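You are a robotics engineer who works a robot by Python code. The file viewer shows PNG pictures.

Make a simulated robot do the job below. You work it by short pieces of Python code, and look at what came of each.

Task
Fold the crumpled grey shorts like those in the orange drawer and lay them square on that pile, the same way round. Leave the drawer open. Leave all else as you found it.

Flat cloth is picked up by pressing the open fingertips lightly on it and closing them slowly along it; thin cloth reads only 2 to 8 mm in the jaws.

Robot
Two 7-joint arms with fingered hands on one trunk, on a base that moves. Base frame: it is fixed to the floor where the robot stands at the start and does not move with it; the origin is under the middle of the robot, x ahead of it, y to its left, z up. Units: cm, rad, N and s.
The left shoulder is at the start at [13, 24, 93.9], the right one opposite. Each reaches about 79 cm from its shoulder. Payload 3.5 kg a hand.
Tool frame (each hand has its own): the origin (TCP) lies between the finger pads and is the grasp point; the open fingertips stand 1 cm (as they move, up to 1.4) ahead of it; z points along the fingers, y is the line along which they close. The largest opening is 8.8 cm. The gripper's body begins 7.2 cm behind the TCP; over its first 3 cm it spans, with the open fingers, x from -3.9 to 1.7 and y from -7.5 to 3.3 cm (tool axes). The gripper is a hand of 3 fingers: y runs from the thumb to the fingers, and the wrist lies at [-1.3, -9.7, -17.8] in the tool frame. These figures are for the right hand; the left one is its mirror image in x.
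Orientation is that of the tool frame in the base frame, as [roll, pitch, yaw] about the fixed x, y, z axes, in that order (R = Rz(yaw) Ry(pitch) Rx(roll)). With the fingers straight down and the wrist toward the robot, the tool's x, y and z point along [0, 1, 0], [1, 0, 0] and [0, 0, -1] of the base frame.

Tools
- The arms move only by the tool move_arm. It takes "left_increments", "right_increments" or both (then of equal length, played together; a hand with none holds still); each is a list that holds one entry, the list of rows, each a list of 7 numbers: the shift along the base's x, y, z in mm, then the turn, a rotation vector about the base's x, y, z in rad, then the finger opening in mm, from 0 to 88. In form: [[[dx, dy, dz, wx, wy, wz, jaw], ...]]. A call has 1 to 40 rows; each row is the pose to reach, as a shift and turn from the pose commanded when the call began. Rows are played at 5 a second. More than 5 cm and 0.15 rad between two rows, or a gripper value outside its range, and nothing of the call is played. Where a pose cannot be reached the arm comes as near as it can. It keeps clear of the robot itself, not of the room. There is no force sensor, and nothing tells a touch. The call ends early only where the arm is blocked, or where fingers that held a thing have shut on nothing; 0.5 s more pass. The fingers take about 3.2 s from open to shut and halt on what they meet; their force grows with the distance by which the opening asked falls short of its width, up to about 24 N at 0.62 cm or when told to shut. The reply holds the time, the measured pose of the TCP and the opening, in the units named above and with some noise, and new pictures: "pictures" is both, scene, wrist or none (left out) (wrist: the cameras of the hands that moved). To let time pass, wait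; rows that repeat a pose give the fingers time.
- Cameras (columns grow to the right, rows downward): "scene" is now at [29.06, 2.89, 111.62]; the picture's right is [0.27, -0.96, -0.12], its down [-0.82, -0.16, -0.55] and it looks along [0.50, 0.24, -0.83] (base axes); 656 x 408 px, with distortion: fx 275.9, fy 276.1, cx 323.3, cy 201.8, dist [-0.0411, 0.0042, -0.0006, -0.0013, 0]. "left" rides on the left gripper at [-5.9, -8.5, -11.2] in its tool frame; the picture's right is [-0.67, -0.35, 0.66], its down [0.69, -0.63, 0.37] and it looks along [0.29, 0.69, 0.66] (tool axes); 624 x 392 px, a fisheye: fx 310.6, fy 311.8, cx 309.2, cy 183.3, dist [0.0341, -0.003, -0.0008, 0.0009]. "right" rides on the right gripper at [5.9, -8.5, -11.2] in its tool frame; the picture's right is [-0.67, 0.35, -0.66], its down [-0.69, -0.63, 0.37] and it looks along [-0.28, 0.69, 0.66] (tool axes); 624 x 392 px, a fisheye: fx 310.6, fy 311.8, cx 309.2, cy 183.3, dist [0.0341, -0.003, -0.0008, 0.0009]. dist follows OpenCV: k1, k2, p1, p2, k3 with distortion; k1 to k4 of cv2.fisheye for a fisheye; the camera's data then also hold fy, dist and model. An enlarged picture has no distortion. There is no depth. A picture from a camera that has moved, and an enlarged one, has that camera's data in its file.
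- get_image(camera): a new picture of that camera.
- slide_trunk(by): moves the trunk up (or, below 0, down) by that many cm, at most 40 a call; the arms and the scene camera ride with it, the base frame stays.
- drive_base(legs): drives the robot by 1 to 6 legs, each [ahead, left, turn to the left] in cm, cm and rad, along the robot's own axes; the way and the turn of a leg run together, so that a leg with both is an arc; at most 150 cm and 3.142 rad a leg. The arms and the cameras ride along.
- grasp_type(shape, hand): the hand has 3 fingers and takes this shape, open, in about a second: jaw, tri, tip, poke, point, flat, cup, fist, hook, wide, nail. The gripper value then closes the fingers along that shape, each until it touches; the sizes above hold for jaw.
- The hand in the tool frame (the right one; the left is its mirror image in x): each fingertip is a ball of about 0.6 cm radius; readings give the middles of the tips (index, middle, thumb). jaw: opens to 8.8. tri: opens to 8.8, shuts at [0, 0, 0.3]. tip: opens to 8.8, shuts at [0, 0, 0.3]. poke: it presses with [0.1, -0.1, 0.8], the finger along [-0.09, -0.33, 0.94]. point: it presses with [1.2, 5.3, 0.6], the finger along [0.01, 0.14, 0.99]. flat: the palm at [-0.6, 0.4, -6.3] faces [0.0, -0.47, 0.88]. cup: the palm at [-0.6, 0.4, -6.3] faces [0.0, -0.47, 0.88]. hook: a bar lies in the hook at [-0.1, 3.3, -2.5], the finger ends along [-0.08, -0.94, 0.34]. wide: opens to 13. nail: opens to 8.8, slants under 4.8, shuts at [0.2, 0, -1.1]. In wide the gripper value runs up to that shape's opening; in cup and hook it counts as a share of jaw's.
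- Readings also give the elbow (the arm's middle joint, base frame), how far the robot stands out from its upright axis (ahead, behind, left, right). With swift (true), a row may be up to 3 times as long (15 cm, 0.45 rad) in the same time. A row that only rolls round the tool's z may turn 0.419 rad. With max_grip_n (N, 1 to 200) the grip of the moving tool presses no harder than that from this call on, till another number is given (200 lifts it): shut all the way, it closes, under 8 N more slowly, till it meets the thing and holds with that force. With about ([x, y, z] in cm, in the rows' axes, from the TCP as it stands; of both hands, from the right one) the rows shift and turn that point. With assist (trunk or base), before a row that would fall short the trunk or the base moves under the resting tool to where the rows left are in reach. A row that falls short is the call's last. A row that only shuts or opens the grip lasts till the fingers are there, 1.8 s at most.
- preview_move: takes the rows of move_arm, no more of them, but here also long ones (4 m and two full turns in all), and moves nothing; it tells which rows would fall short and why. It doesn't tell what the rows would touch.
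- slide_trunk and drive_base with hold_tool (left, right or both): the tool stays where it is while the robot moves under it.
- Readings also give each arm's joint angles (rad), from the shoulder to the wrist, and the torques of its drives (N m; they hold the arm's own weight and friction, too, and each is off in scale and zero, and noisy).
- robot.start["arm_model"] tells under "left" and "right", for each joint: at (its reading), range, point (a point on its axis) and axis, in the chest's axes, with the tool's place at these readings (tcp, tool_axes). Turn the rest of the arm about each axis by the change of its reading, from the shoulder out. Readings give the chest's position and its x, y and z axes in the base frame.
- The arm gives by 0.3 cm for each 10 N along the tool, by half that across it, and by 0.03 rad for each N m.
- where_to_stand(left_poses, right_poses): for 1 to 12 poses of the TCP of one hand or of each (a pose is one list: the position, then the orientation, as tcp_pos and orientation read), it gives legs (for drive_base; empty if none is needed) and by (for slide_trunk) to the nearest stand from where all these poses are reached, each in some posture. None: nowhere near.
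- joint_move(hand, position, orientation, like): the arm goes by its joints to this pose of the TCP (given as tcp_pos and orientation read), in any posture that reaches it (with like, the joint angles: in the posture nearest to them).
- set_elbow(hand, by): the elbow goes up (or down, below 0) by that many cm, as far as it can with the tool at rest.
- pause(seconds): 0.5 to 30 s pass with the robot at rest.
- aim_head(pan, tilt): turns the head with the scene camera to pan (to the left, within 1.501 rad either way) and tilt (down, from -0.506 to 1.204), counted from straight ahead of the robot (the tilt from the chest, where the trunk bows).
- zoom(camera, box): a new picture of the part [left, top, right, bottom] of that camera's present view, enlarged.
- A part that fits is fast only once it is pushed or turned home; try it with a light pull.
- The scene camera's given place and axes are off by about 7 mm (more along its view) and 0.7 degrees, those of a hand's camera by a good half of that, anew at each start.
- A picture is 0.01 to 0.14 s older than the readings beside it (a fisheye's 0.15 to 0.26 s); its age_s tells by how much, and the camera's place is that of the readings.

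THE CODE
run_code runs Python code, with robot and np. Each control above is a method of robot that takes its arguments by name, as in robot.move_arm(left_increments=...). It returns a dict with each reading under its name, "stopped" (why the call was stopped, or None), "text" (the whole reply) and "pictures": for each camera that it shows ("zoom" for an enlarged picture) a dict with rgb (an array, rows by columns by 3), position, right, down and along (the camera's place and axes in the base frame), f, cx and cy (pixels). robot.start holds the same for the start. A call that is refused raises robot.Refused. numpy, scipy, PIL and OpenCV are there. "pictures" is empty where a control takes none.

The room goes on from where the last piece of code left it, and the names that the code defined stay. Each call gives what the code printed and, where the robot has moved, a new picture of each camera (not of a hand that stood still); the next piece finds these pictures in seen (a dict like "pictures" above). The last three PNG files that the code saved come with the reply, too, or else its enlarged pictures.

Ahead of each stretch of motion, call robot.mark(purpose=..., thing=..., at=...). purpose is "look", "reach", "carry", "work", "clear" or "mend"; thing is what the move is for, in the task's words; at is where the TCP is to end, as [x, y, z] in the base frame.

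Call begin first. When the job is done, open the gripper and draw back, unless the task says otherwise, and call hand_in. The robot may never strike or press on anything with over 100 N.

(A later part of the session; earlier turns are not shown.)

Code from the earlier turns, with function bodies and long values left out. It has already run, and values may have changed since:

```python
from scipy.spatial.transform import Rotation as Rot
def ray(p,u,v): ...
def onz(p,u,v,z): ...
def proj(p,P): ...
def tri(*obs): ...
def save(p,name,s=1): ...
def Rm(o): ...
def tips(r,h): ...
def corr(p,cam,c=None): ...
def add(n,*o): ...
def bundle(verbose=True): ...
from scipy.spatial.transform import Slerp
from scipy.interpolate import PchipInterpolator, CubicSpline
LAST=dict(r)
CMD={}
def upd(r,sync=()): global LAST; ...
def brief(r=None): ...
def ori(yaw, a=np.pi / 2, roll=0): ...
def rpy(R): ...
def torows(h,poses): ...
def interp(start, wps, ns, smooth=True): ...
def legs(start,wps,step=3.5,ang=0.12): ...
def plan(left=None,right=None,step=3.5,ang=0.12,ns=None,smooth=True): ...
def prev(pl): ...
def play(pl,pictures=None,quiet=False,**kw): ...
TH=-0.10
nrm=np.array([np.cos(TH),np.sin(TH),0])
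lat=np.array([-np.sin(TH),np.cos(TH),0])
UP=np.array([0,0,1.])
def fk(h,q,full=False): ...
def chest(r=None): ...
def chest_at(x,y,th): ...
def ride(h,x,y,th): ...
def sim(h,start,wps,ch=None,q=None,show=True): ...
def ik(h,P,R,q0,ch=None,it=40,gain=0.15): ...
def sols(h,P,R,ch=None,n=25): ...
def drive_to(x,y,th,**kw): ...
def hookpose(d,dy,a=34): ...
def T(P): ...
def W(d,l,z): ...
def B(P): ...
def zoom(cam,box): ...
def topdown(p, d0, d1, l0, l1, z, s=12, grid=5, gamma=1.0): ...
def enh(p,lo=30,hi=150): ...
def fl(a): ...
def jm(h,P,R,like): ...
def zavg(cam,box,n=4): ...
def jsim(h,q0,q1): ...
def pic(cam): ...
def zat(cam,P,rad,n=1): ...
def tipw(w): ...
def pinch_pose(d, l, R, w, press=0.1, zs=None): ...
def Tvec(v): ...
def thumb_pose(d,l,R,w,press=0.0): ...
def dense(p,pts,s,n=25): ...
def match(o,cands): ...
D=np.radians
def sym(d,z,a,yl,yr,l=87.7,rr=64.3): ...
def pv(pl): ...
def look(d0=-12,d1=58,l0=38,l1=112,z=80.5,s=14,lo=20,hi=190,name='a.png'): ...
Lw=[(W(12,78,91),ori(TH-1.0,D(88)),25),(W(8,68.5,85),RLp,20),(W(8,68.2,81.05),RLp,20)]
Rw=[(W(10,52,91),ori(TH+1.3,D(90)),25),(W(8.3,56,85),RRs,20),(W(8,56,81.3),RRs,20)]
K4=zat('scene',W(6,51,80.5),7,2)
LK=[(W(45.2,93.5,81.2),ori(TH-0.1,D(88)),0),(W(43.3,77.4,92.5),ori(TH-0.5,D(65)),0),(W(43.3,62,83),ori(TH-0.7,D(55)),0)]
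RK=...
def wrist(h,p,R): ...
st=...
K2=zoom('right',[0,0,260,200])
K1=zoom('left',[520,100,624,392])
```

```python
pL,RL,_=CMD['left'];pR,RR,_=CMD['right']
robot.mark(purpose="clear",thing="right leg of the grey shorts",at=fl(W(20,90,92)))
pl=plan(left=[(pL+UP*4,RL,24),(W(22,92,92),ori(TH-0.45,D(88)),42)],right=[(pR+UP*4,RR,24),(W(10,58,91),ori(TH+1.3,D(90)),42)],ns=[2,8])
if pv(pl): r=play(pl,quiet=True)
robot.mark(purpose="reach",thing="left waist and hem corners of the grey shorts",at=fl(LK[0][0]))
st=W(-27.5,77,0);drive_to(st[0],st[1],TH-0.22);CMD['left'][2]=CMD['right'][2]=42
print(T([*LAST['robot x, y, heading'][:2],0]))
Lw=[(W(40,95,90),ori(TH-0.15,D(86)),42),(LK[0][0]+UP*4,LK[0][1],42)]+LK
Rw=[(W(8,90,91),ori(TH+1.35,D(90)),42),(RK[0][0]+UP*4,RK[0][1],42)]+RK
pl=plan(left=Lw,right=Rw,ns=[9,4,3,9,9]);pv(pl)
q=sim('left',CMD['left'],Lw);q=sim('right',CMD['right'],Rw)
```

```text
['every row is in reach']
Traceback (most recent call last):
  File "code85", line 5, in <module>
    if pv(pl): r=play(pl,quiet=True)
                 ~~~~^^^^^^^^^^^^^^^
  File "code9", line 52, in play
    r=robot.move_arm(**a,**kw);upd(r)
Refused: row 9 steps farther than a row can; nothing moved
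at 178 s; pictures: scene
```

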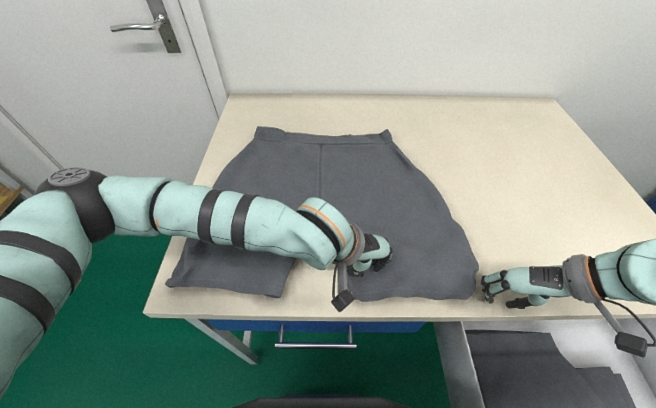

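```python
from scipy.interpolate import CubicHermiteSpline
def interp(start,wps,ns,smooth=True):
    P=[start]+list(wps);t=np.concatenate([[0],np.cumsum(ns)]);TT=np.arange(1,t[-1]+1)
    pos=np.array([w[0] for w in P],float)
    if smooth and len(P)>2:
        dv=PchipInterpolator(t,pos).derivative()(t)
        dv[0]=0.4*(pos[1]-pos[0])/ns[0];dv[-1]=0.3*(pos[-1]-pos[-2])/ns[-1]
        pp=CubicHermiteSpline(t,pos,dv)(TT)
    else: pp=np.stack([np.interp(TT,t,pos[:,i]) for i in range(3)],1)
    RR=Slerp(t,Rot.from_matrix([w[1] for w in P]))(TT).as_matrix()
    jj=np.interp(TT,t,[w[2] for w in P])
    return list(zip(pp,RR,jj))
def plan(left=None,right=None,step=3.5,ang=0.12,ns=None,smooth=True):
    Wp={h:w for h,w in(('left',left),('right',right)) if w}
    if ns is None: ns=np.max([legs(CMD[h],w,step,ang) for h,w in Wp.items()],0)
    ns=list(ns)
    for it in range(60):
        pl={h:interp(CMD[h],w,ns,smooth) for h,w in Wp.items()};bad=None
        for h,p in pl.items():
            seq=[CMD[h]]+p
            for i in range(len(p)):
                if np.linalg.norm(seq[i+1][0]-seq[i][0])>4.8 or Rot.from_matrix(seq[i+1][1]@seq[i][1].T).magnitude()>0.145: bad=int(np.searchsorted(np.cumsum(ns),i+1))
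        if bad is None: return pl
        ns[bad]+=1
pL,RL,_=CMD['left'];pR,RR,_=CMD['right']
robot.mark(purpose="clear",thing="right leg of the grey shorts",at=fl(W(22,92,92)))
pl=plan(left=[(pL+UP*4,RL,24),(W(22,92,92),ori(TH-0.45,D(88)),42)],right=[(pR+UP*4,RR,24),(W(10,58,91),ori(TH+1.3,D(90)),42)],ns=[2,8])
r=play(pl,quiet=True)
robot.mark(purpose="reach",thing="left waist and hem corners of the grey shorts",at=fl(LK[0][0]))
st=W(-27.5,77,0);drive_to(st[0],st[1],TH-0.22);CMD['left'][2]=CMD['right'][2]=42
print(T([*LAST['robot x, y, heading'][:2],0]))
Lw=[(W(40,95,90),ori(TH-0.15,D(86)),42),(LK[0][0]+UP*4,LK[0][1],42)]+LK
Rw=[(W(8,90,91),ori(TH+1.35,D(90)),42),(RK[0][0]+UP*4,RK[0][1],42)]+RK
pl=plan(left=Lw,right=Rw,ns=[9,4,3,8,8]);print(len(pl['left']));pv(pl)
q=sim('left',CMD['left'],Lw);q=sim('right',CMD['right'],Rw)
```

```text
t 183.2 stopped None
left [93.34, 59.92, 91.99] [3.107, -0.002, 0.787] w 3.87 q [1.457, 1.213, -1.237, 2.028, 1.381, -1.133, 1.168] elb [80.5, 96.2, 112.6]
right [70.7, 31.87, 90.99] [-3.138, -0.005, 2.529] w 4.14 q [1.745, 1.557, -1.717, 2.225, 2.131, -0.698, -0.319] elb [43.1, 9.2, 119.3]
base [37.69, 63.03, -0.324] trunk [-18.6, 26.8] chest [40.57, 62.11, 110.69] out [60.0, 26.0, 52.0, 57.0]
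[-27.64  77.09   0.  ]
35
['every row is in reach']
[106.78  74.1   90.  ] err 0.00 q [ 1.31  1.33 -1.19  1.68  1.3  -1.08  1.26] elbow [ 78.32  99.82 111.51] wrist [ 96.53  78.04 107.08]
[111.8   72.08  85.2 ] err 0.00 q [ 1.31  1.09 -1.19  1.33  1.29 -1.04  1.14] elbow [ 81.08  94.47 107.73] wrist [101.96  75.39 102.65]
[111.8   72.08  81.2 ] err 0.00 q [ 1.24  1.04 -1.18  1.28  1.2  -0.97  1.14] elbow [ 80.99  93.82 105.46] wrist [101.96  75.39  98.65]
[108.3   56.25  92.5 ] err 0.00 q [ 1.28  0.97 -1.05  1.57  0.8  -0.84  1.18] elbow [ 81.79  91.7  105.63] wrist [ 95.57  66.52 104.54]
[106.77  40.93  83.  ] err 0.00 q [ 1.19  0.44 -0.99  1.06  0.22 -0.4   1.11] elbow [79.87 78.77 96.79] wrist [95.04 54.84 92.02]
[74.44 72.32 91.  ] err 0.00 q [ 1.82  0.26 -1.4   1.75  1.61 -0.96  0.64] elbow [ 68.6   34.52 112.53] wrist [ 72.58  62.73 108.79]
[74.07 83.71 85.2 ] err 0.00 q [ 1.76 -0.17 -1.42  1.31  1.51 -0.94  0.6 ] elbow [ 67.37  46.15 107.4 ] wrist [ 72.22  74.12 102.99]
[74.07 83.71 81.2 ] err 0.00 q [ 1.67 -0.2  -1.48  1.25  1.43 -0.89  0.56] elbow [ 66.72  46.5  104.67] wrist [72.22 74.12 98.99]
[71.99 59.9  97.  ] err 0.00 q [ 1.44  0.88 -1.23  2.27  1.32 -0.48  0.38] elbow [ 58.77  15.81 107.87] wrist [ 67.74  43.1  107.56]
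[69.8  38.11 83.  ] err 0.00 q [ 0.42  0.91 -0.44  1.83  2.58 -1.29 -1.07] elbow [38.72 13.97 91.62] wrist [66.9  19.44 90.4 ]
at 183 s; pictures: scene, right, left
```

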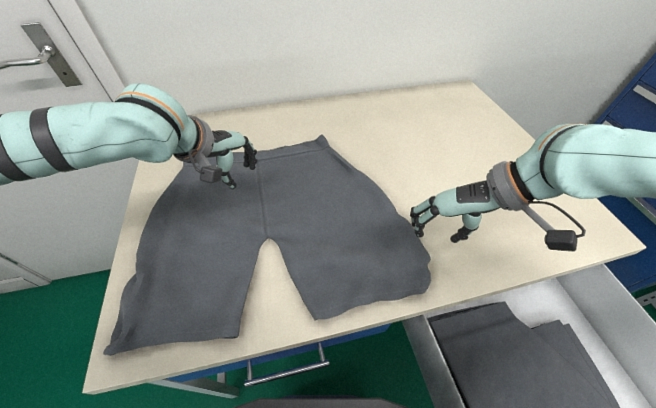

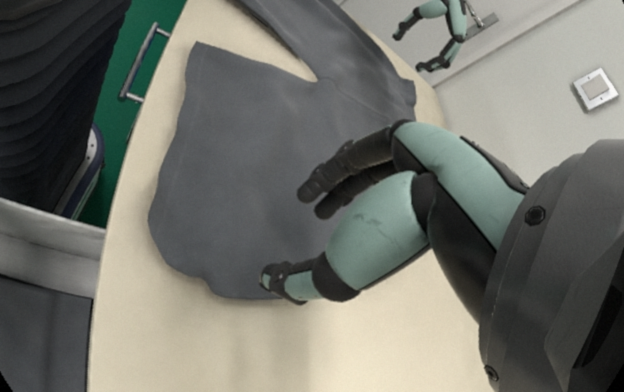

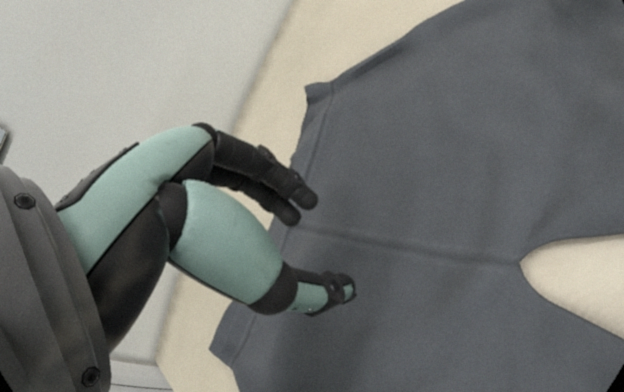

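```python
V1=zoom('left',[190,300,290,392]);V1s=zat('scene',W(6,101,81),8);V1r=zoom('left',[280,60,380,160]);V1rs=zat('scene',W(46,61,81),8)
Lw=[(W(44.5,94,88),LK[0][1],42)];Rw=[(W(8,85,91),RK[0][1],42),(W(6.8,101,87),RK[0][1],42)]
Lw=[(W(37,92,91),ori(TH-0.25,D(88)),42)]+Lw
pl=plan(left=Lw,right=Rw,ns=[8,6])
if pv(pl):
    r=play(pl)
    K1=zat('left',W(46,93,81.5),6);K2=zat('right',W(6,102,81),6)
    save(enh(K1,20,170),'a.png',1.3);save(enh(V1,20,170),'b.png',1.3);save(enh(K2,20,170),'c.png',1.3)
```

```text
['every row is in reach']
t 188.2 stopped None
left [111.17, 72.78, 88.05] [3.105, 0.005, 1.37] w 3.87 q [1.374, 1.175, -1.241, 1.433, 1.342, -1.07, 1.189] elb [80.7, 96.0, 110.3]
right [74.26, 83.49, 87.04] [3.138, 0.0, 2.82] w 4.16 q [1.742, -0.14, -1.351, 1.363, 1.496, -1.031, 0.628] elb [67.6, 45.4, 107.4]
base [37.69, 63.03, -0.324] trunk [-18.6, 26.8] chest [40.62, 62.39, 110.7] out [72.0, 26.0, 52.0, 32.0]
at 188 s; pictures: scene, right, left, a.png, b.png, c.png
```

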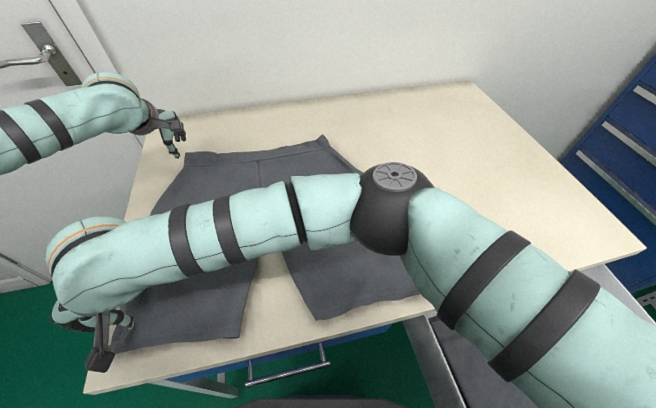

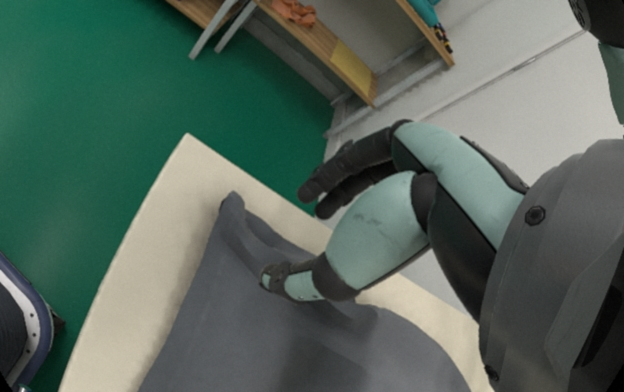

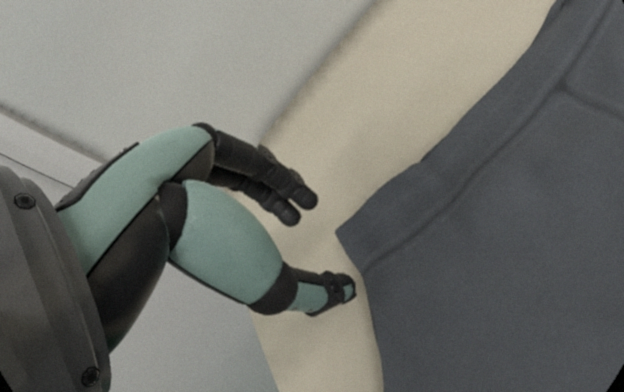

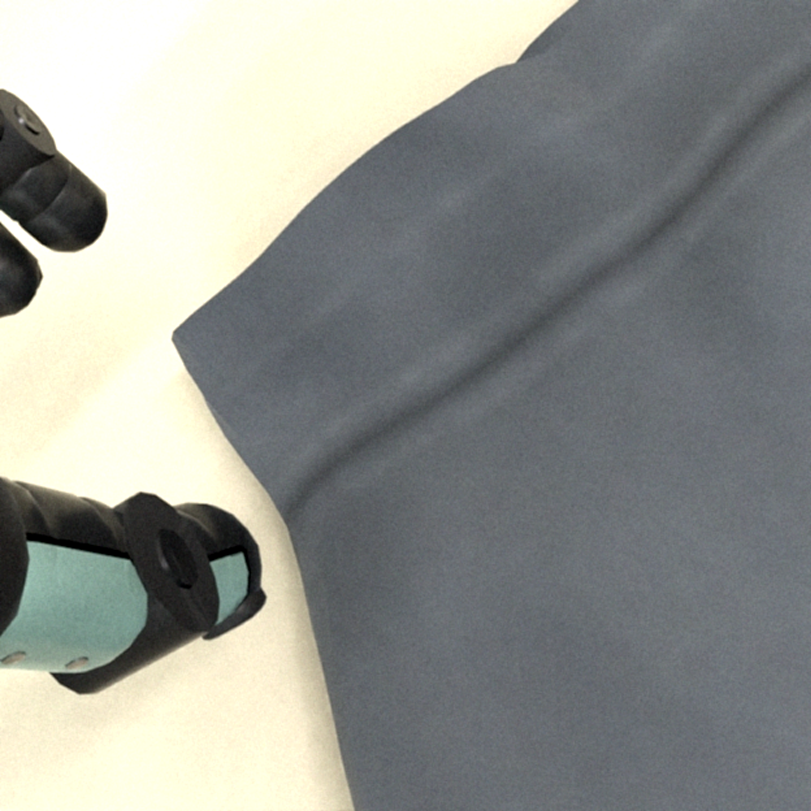

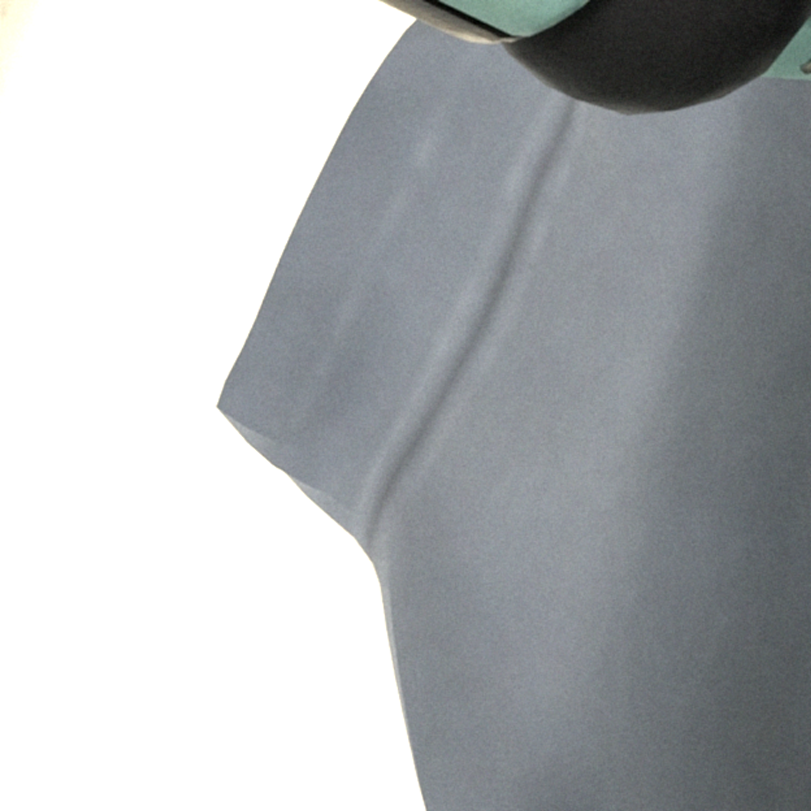

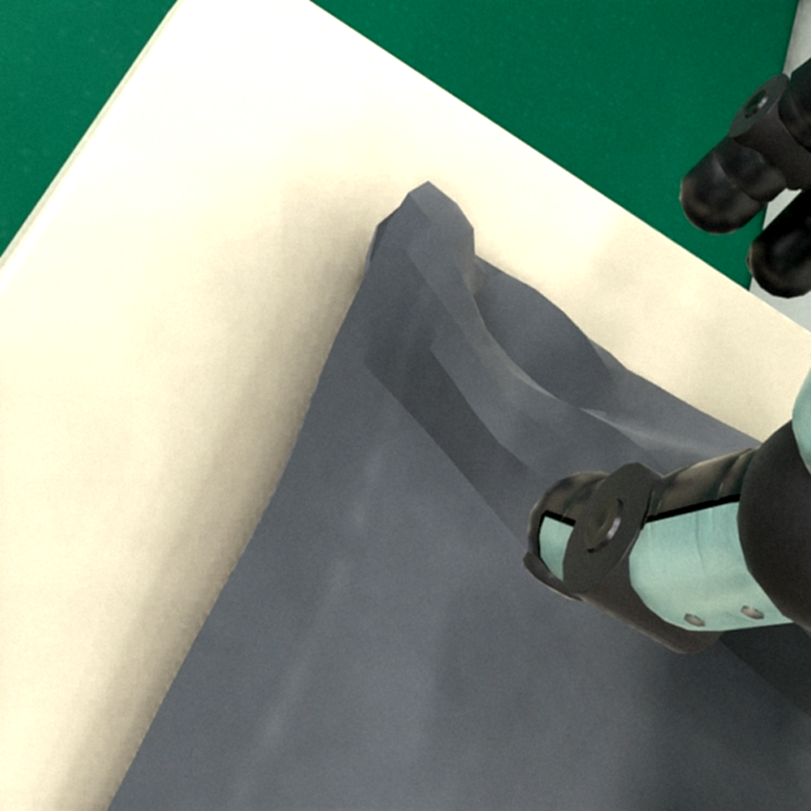

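```python
for n,a,b in[('corner',(174,335),(218,406)),('dark',(287,515),(368,545))]:
    X,e=tri((K1,a[0]/1.3,a[1]/1.3),(V1,b[0]/1.3,b[1]/1.3));print(n,T(X),e)
print([T(onz(K1,u/1.3,v/1.3,80.7)) for u,v in[(355,805),(310,600)]])
pr=pic('right');print('table corner',T(onz(pr,187,132,80.1)),T(onz(pic('scene'),83,391,80.1)))
save(enh(V1s,20,170),'a.png',1.5);save(enh(topdown(K2,0,16,94,110,80.8,s=45,grid=2),20,170),'b.png');save(enh(topdown(V1s,0,16,94,110,80.8,s=45,grid=2),20,170),'c.png')
```

```text
corner [48.6  94.91 82.49] [0.1, 0.1]
dark [45.5  95.67 80.84] [0.11, 0.11]
[array([41.45, 97.55, 80.7 ]), array([44.19, 96.34, 80.7 ])]
table corner [ -0.45 107.47  80.1 ] [  0.13 108.06  80.1 ]
at 188 s; pictures: a.png, b.png, c.png
```

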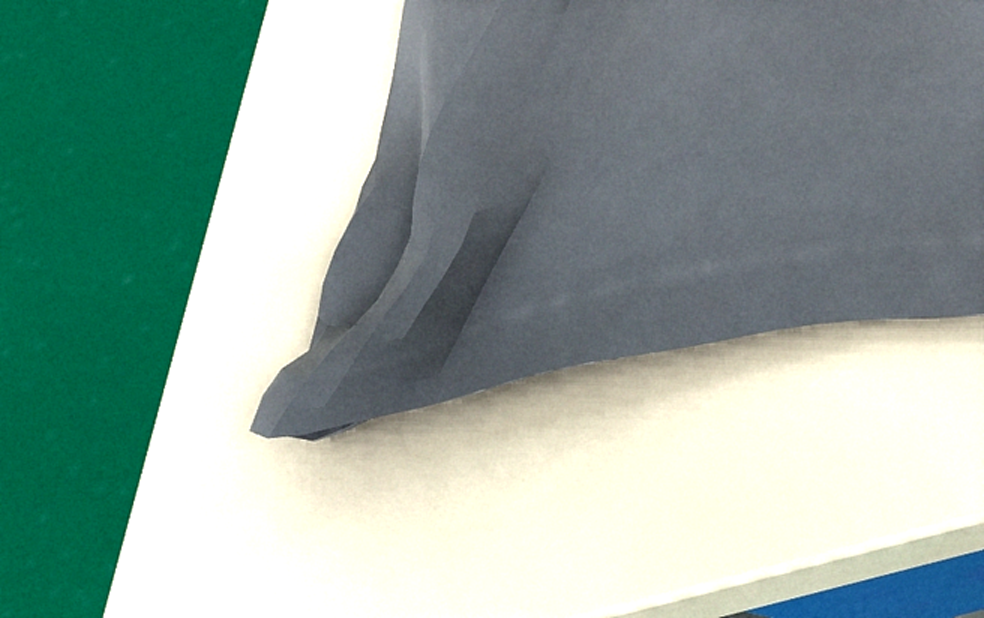

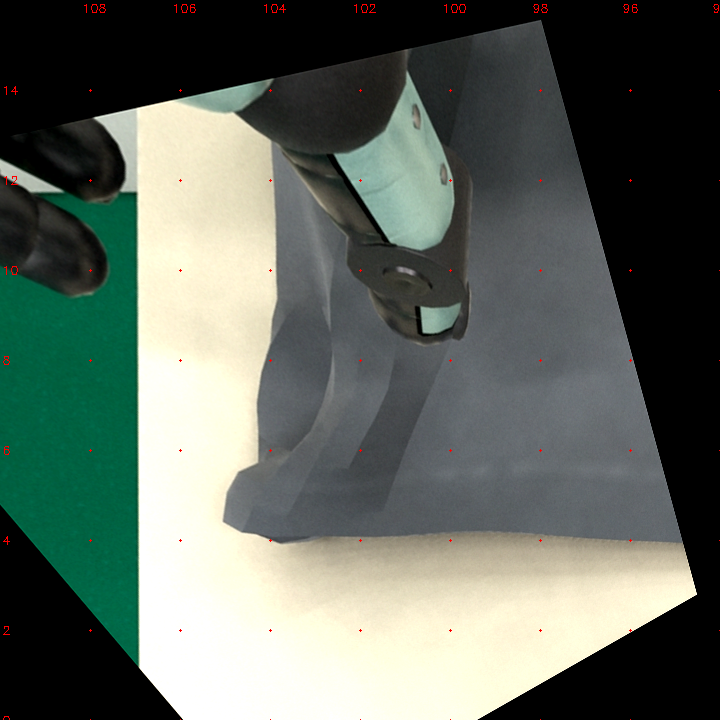

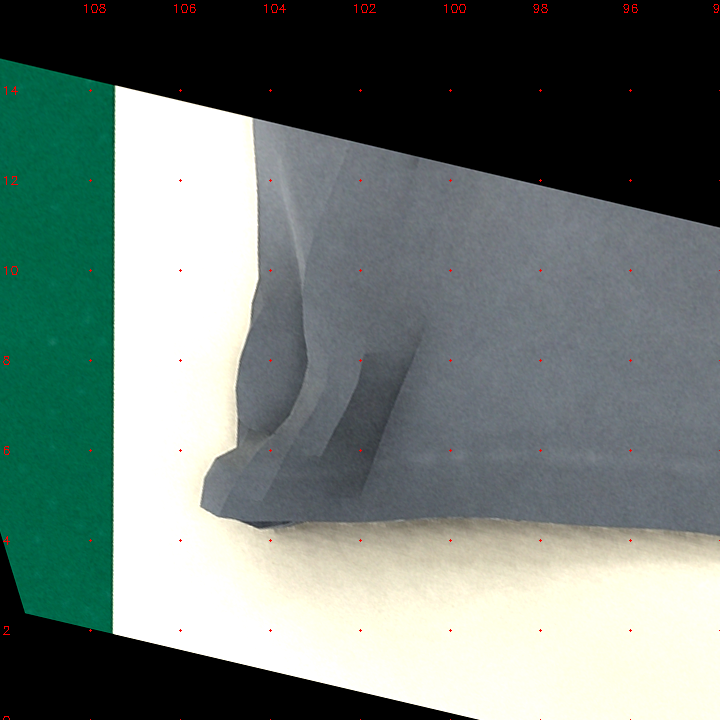

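```python
RL=ori(TH-0.08,D(90));PL=W(45.6,93.4,81.15)
RR=ori(TH+1.45,D(90));PR=W(6.4,100.8,81.15)
robot.mark(purpose="reach",thing="left waist and hem corners of the grey shorts",at=fl(PL))
pl=plan(left=[(PL+UP*2.5,RL,40),(PL,RL,40)],right=[(PR+UP*2.5,RR,40),(PR,RR,40)],ns=[3,3])
if pv(pl):
    r=play(pl);print([T(x) for x in tips(LAST,'right')],[T(x) for x in tips(LAST,'left')])
    K1=zat('left',PL,6);K2=zat('right',PR,6);save(enh(K1,10,170),'a.png',1.1);save(enh(K2,10,170),'b.png',1.1)
```

```text
['every row is in reach']
t 189.8 stopped None
left [112.14, 71.98, 81.28] [3.136, 0.003, 1.389] w 3.85 q [1.302, 1.035, -1.264, 1.255, 1.267, -0.97, 1.152] elb [81.5, 93.3, 106.7]
right [73.88, 83.31, 81.28] [3.14, -0.002, 2.923] w 4.03 q [1.709, -0.175, -1.506, 1.269, 1.541, -0.829, 0.401] elb [67.1, 46.1, 105.8]
base [37.69, 63.03, -0.324] trunk [-18.6, 26.8] chest [40.54, 62.35, 110.75] out [73.0, 26.0, 49.0, 32.0]
[array([  6.11, 103.4 ,  80.98]), array([  7.57, 103.29,  80.98]), array([ 6.1 , 98.17, 81.18])] [array([48.09, 92.72, 80.93]), array([48.17, 94.07, 80.89]), array([42.82, 93.73, 80.99])]
at 190 s; pictures: scene, right, left, a.png, b.png
```

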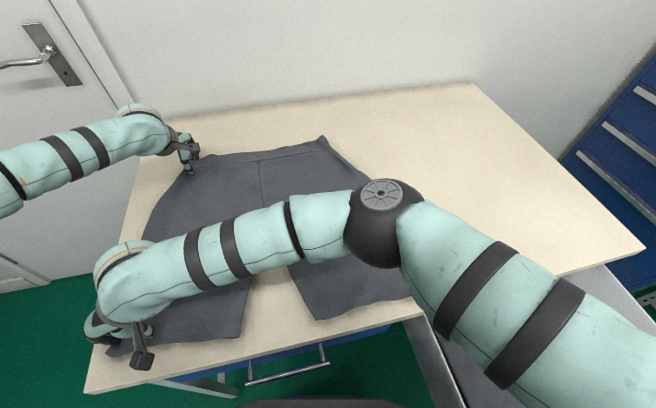

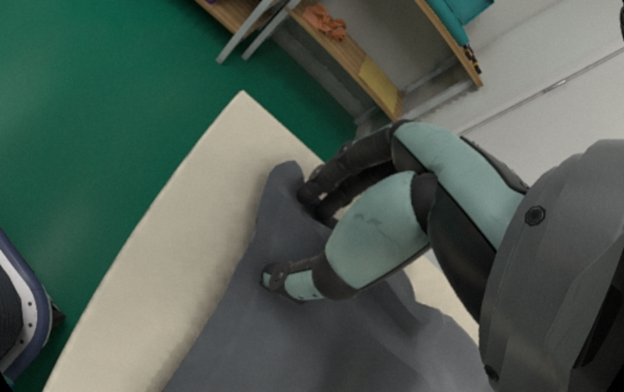

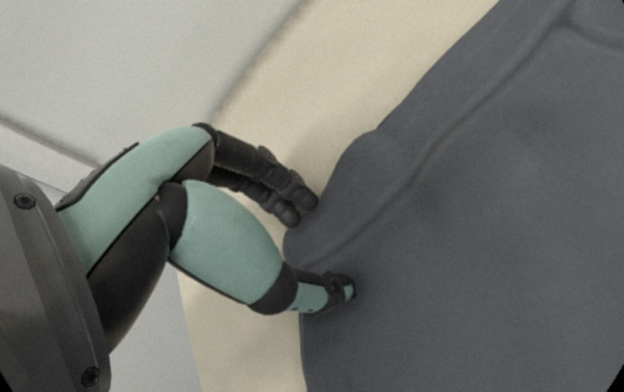

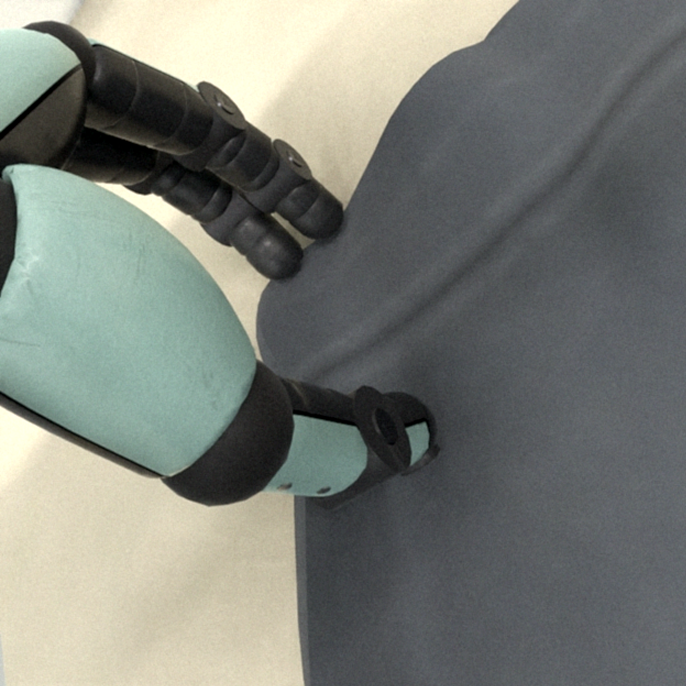

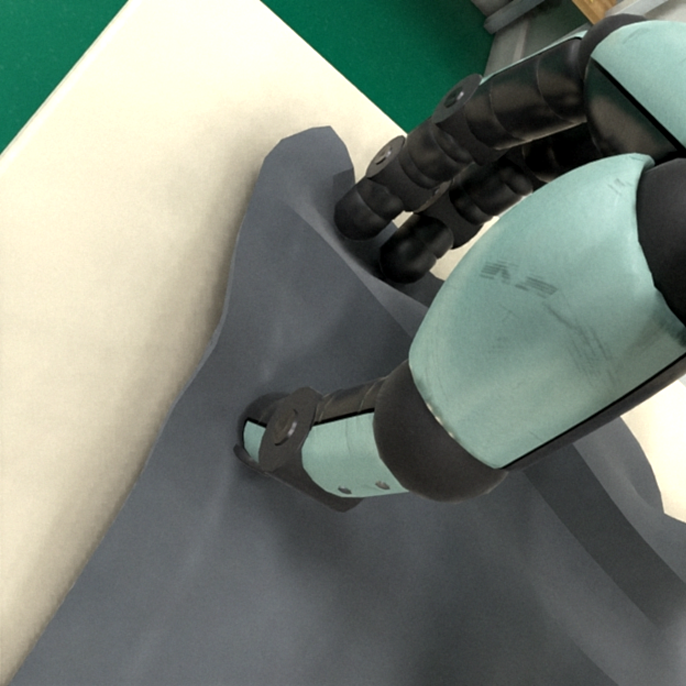

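```python
robot.mark(purpose="work",thing="left waist and hem corners of the grey shorts",at=fl(PL))
ws=[36,32,28,24,20,16,12,8,4,0,0]
pl={'left':[(PL-nrm*1.2*min(1,(i+1)/7),RL,w) for i,w in enumerate(ws)],'right':[(PR-lat*0.8*min(1,(i+1)/7),RR,w) for i,w in enumerate(ws)]}
r=play(pl);print(r['left_fingertips'],r['right_fingertips'])
K1=zat('left',PL,6);K2=zat('right',PR,6);save(enh(K1,10,170),'a.png',1.1);save(enh(K2,10,170),'b.png',1.1)
```

```text
t 192.8 stopped None
left [110.98, 72.16, 81.37] [3.136, 0.005, 1.391] w 0.95 q [1.288, 1.07, -1.264, 1.33, 1.244, -0.99, 1.208] elb [81.1, 94.3, 106.9]
right [73.8, 82.54, 81.33] [3.142, -0.002, 2.922] w 0.59 q [1.705, -0.147, -1.51, 1.307, 1.532, -0.829, 0.417] elb [67.4, 45.3, 105.9]
base [37.69, 63.03, -0.324] trunk [-18.6, 26.8] chest [40.53, 62.36, 110.74] out [71.0, 26.0, 50.0, 32.0]
[[-0.51, 0.79, 0.22], [0.91, 0.81, 0.21], [-0.13, -0.47, 0.01]] [[0.52, 0.85, 0.3], [-0.95, 0.79, 0.23], [0.09, -0.35, 0.09]]
at 193 s; pictures: scene, right, left, a.png, b.png
```

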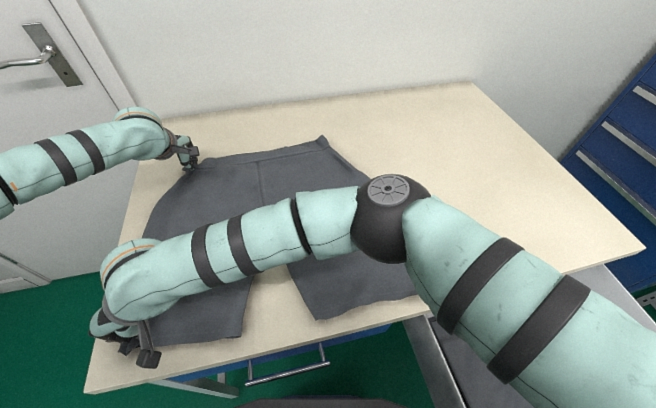

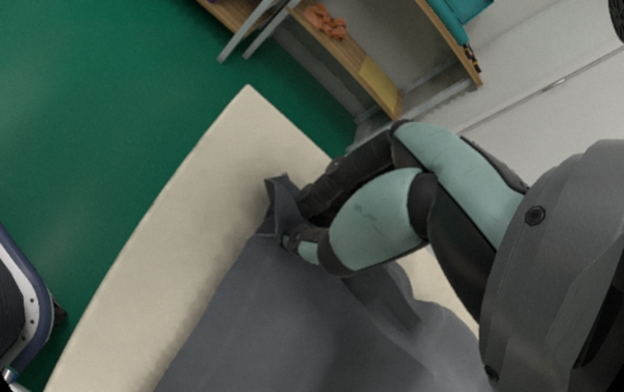

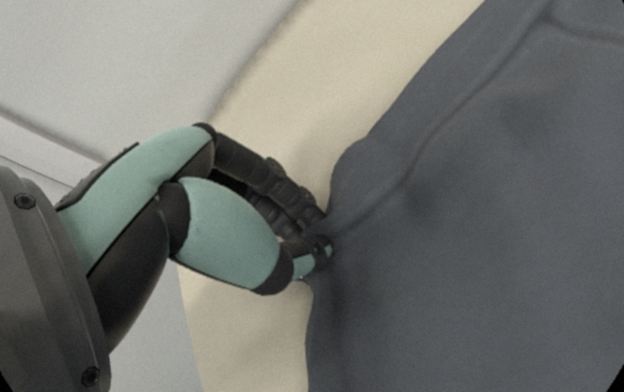

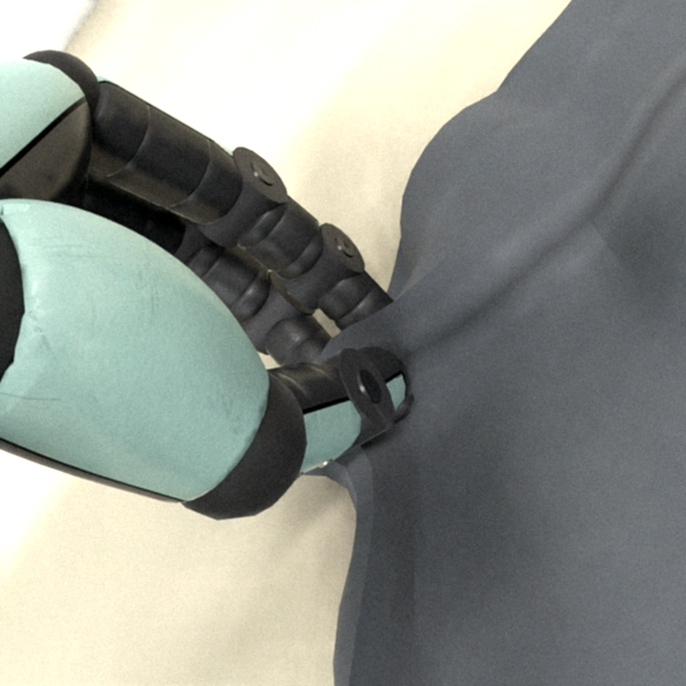

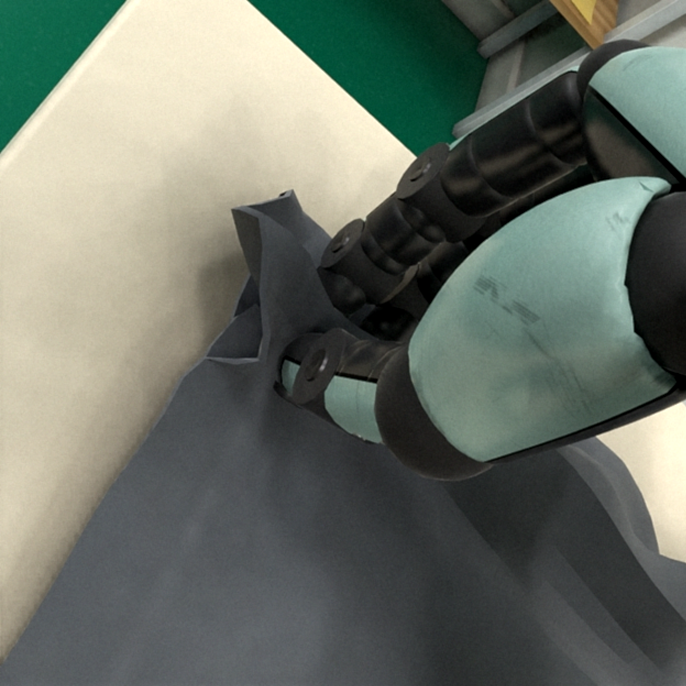

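```python
Lw=[(W(44,90.5,87.5),ori(TH-0.2,D(82)),0),(W(43.7,78,94.5),ori(TH-0.5,D(66)),0),(W(43.5,67,90),ori(TH-0.7,D(58)),0)]
Rw=[(W(6.5,95.5,91),ori(TH+1.42,D(78)),0),(W(6.6,78,99),ori(TH+1.4,D(58)),0),(W(6.5,62.5,93),ori(TH+1.45,D(48)),0)]
robot.mark(purpose="work",thing="left half of the grey shorts",at=fl(Lw[-1][0]))
pl=plan(left=Lw,right=Rw,ns=[5,7,7])
print([round(float(np.linalg.norm(a[0]-b[0])),1) for a,b in zip(pl['left'],pl['right'])])
if pv(pl):
    r=play(pl);print(r['left_fingertips'],r['right_fingertips'])
    Z=look();save(enh(Z,20,190),'b.png',2)
```

```text
[38.5, 38.4, 38.2, 38.1, 38.0, 37.9, 37.7, 37.6, 37.5, 37.5, 37.4, 37.4, 37.3, 37.3, 37.3, 37.3, 37.3, 37.4, 37.4]
['every row is in reach']
t 197.9 stopped None
left [107.47, 45.92, 90.07] [2.581, 0.001, 0.769] w 0.2 q [1.319, 0.735, -1.126, 1.36, 0.564, -0.55, 1.126] elb [82.6, 85.0, 103.3]
right [70.21, 45.16, 93.03] [2.407, 0.004, 2.922] w 0.59 q [0.724, 1.131, -0.7, 2.143, 2.604, -0.817, -1.042] elb [43.09, 10.3, 99.5]
base [37.69, 63.03, -0.324] trunk [-18.6, 26.8] chest [40.56, 62.11, 110.66] out [75.0, 26.0, 42.0, 56.0]
[[-0.65, 0.7, 0.4], [0.82, 0.65, 0.34], [-0.12, -0.51, 0.19]] [[0.52, 0.85, 0.3], [-0.84, 0.79, 0.23], [0.09, -0.35, 0.09]]
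at 198 s; pictures: scene, right, left, a.png, b.png
```

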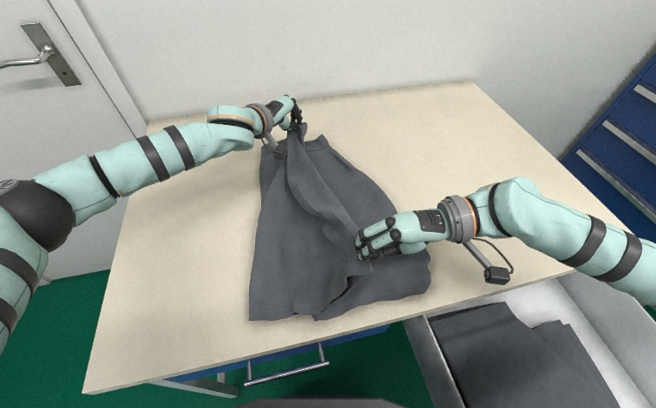

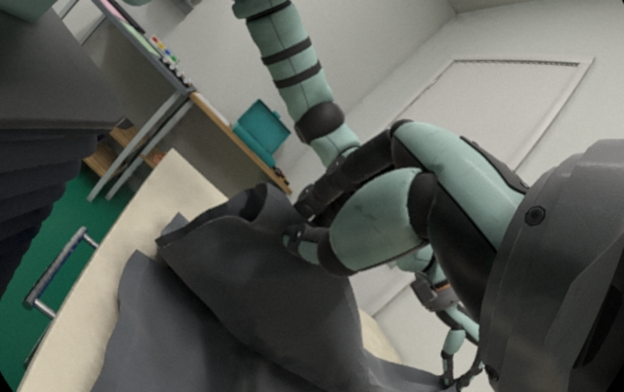

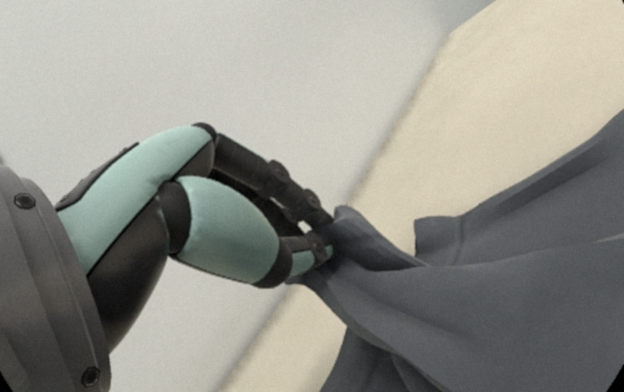

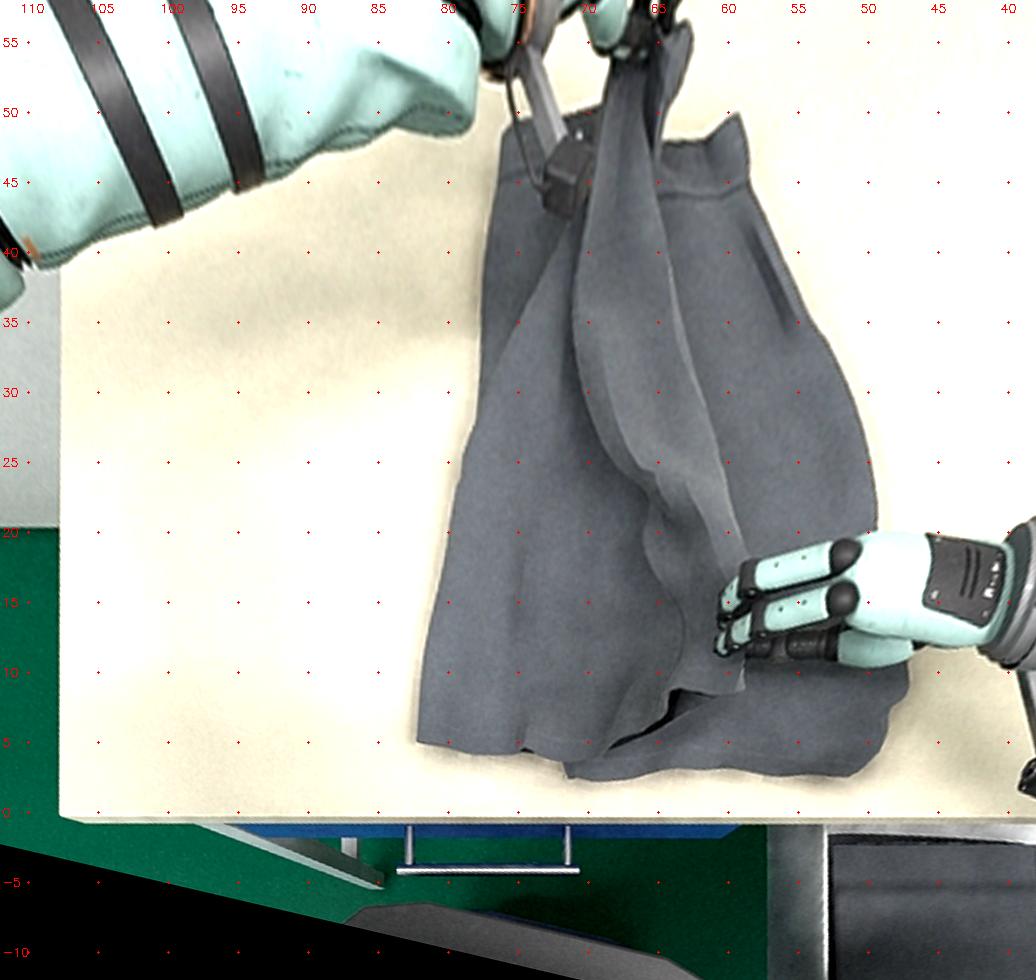

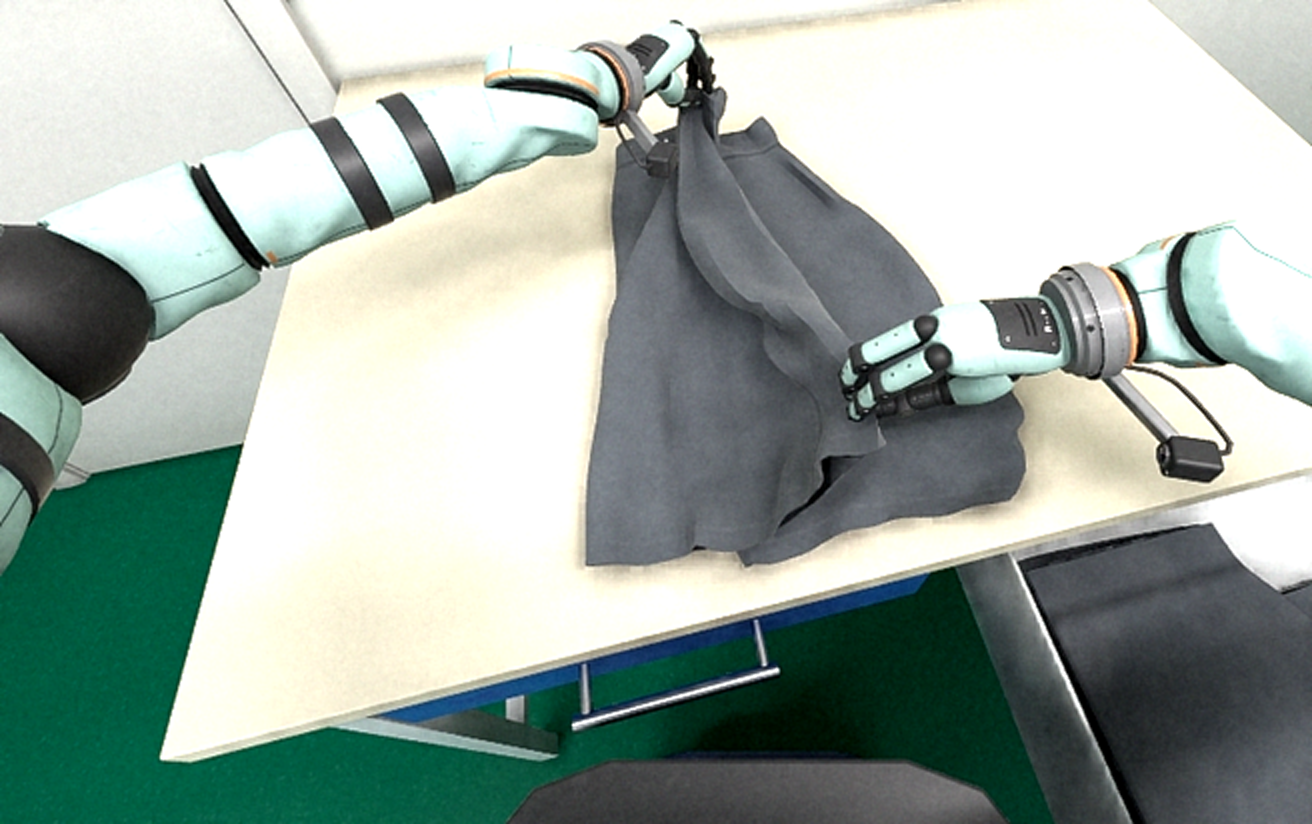

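```python
K4=zoom('scene',[235,100,440,330]);save(enh(K4,20,170),'a.png',2.2)
K1=zoom('left',[280,150,624,392]);save(enh(K1,20,170),'b.png',1.5)
K2=zoom('right',[100,160,420,392]);save(enh(K2,10,150),'c.png',1.5)
```

```text
at 198 s; pictures: a.png, b.png, c.png
```

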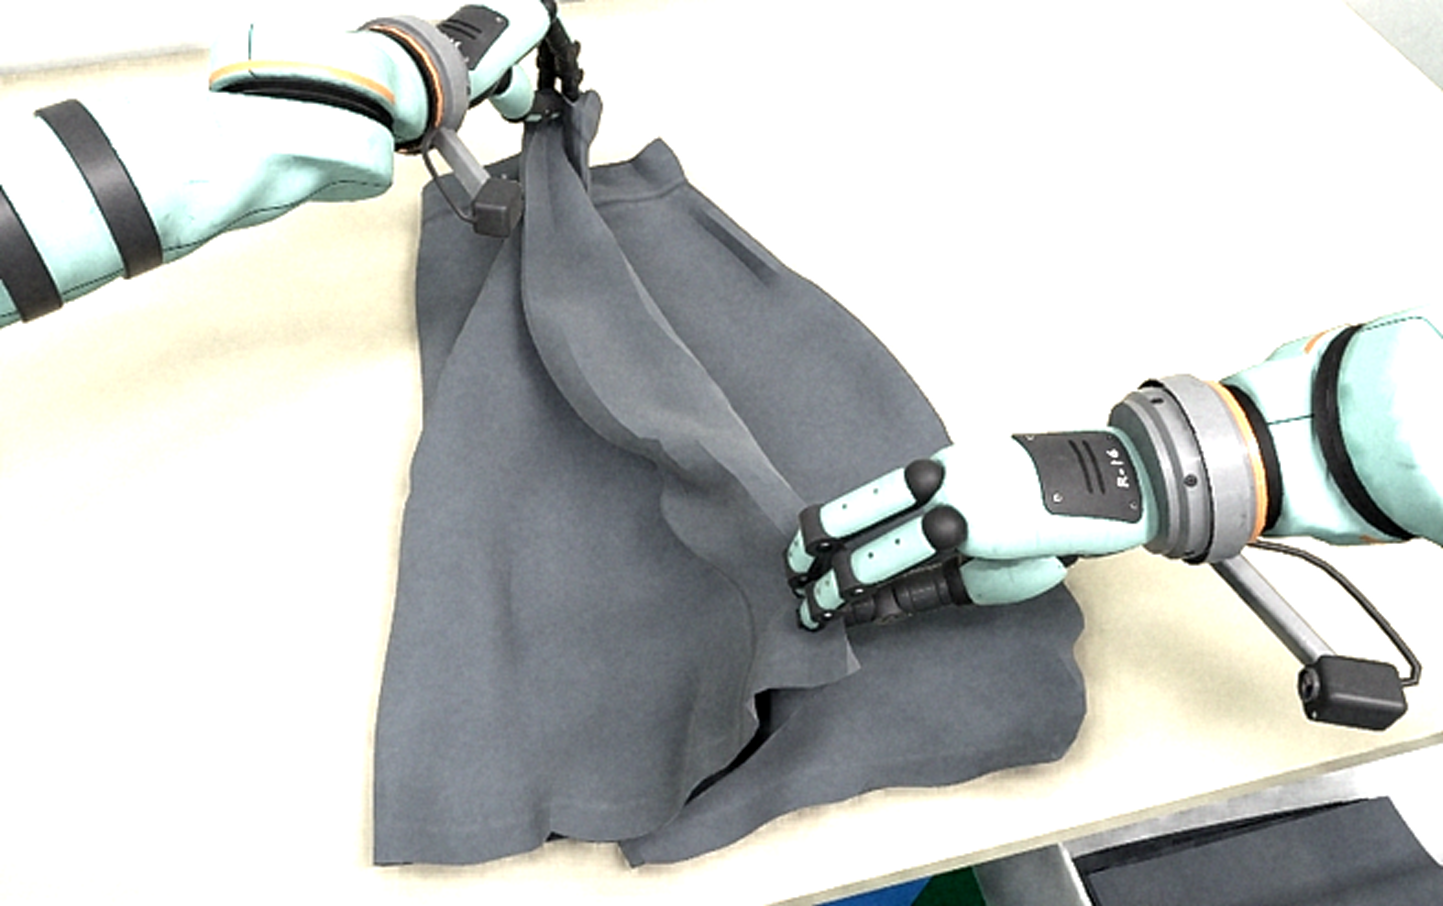

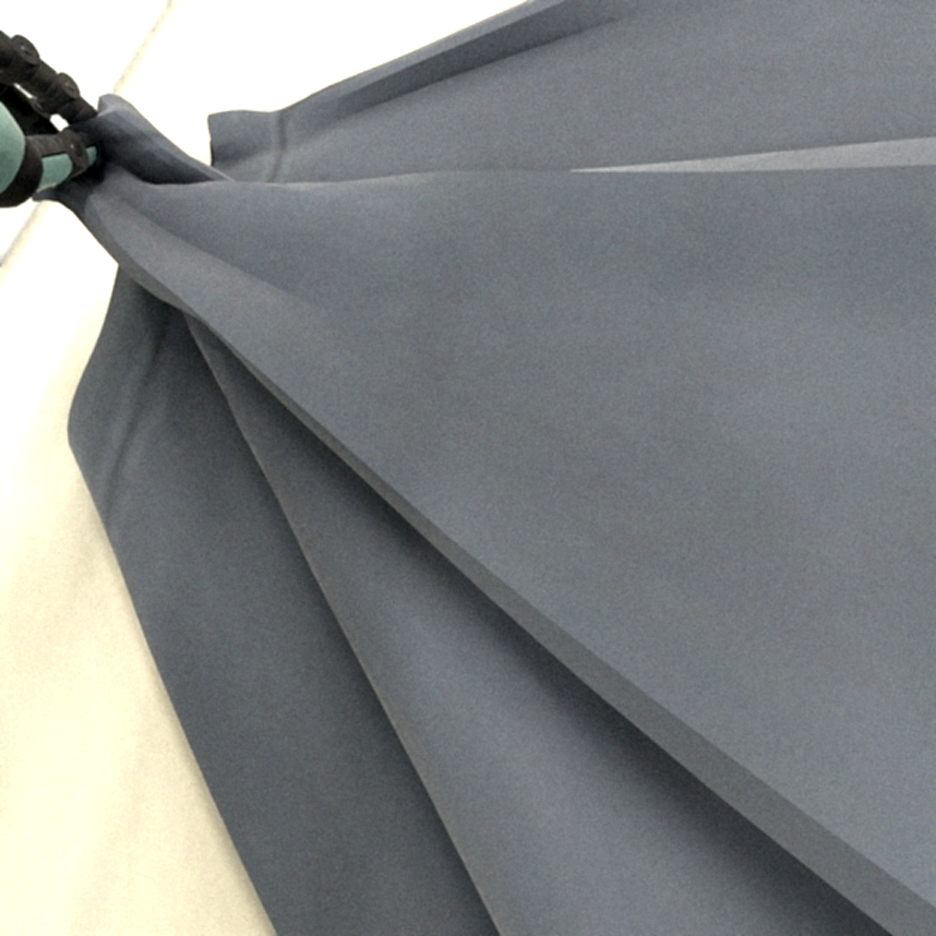

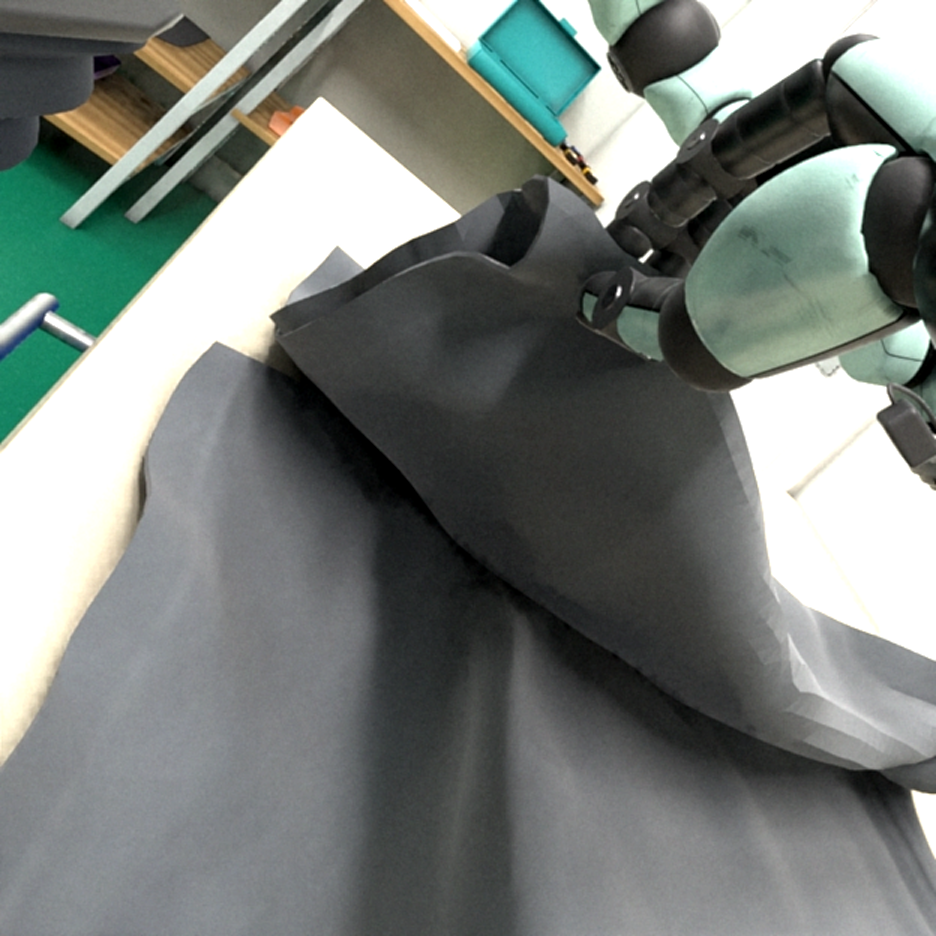

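```python
for b in[(690,800),(555,833),(375,862),(630,865),(755,740)]:
    for a in[(275,318),(338,248),(217,343)]:
        X,e=tri((K2,a[0]/1.5,a[1]/1.5),(K4,b[0]/2.2,b[1]/2.2))
        if e[0]<0.5:print(a,b,T(X),e)
X,e=tri((K2,545/1.5,178/1.5),(K4,757/2.2,692/2.2));print(T(X),e)
K5=zavg('scene',[240,260,380,335],2);save(enh(K5,10,140),'a.png',2.2)
K6=zavg('right',[130,170,310,290],2);save(enh(K6,0,120),'b.png',1.6)
```

```text
(275, 318) (690, 800) [ 2.96 68.66 84.42] [0.4, 0.4]
(338, 248) (690, 800) [ 2.5  68.89 87.06] [0.08, 0.08]
(275, 318) (555, 833) [ 3.97 74.36 81.2 ] [0.32, 0.32]
(338, 248) (555, 833) [ 3.32 74.23 84.78] [0.07, 0.07]
(338, 248) (375, 862) [ 4.77 81.94 81.57] [0.0, 0.0]
(217, 343) (630, 865) [ 2.37 71.47 80.9 ] [0.01, 0.01]
[ 4.15 66.15 93.04] [0.25, 0.25]
at 198 s; pictures: a.png, b.png
```

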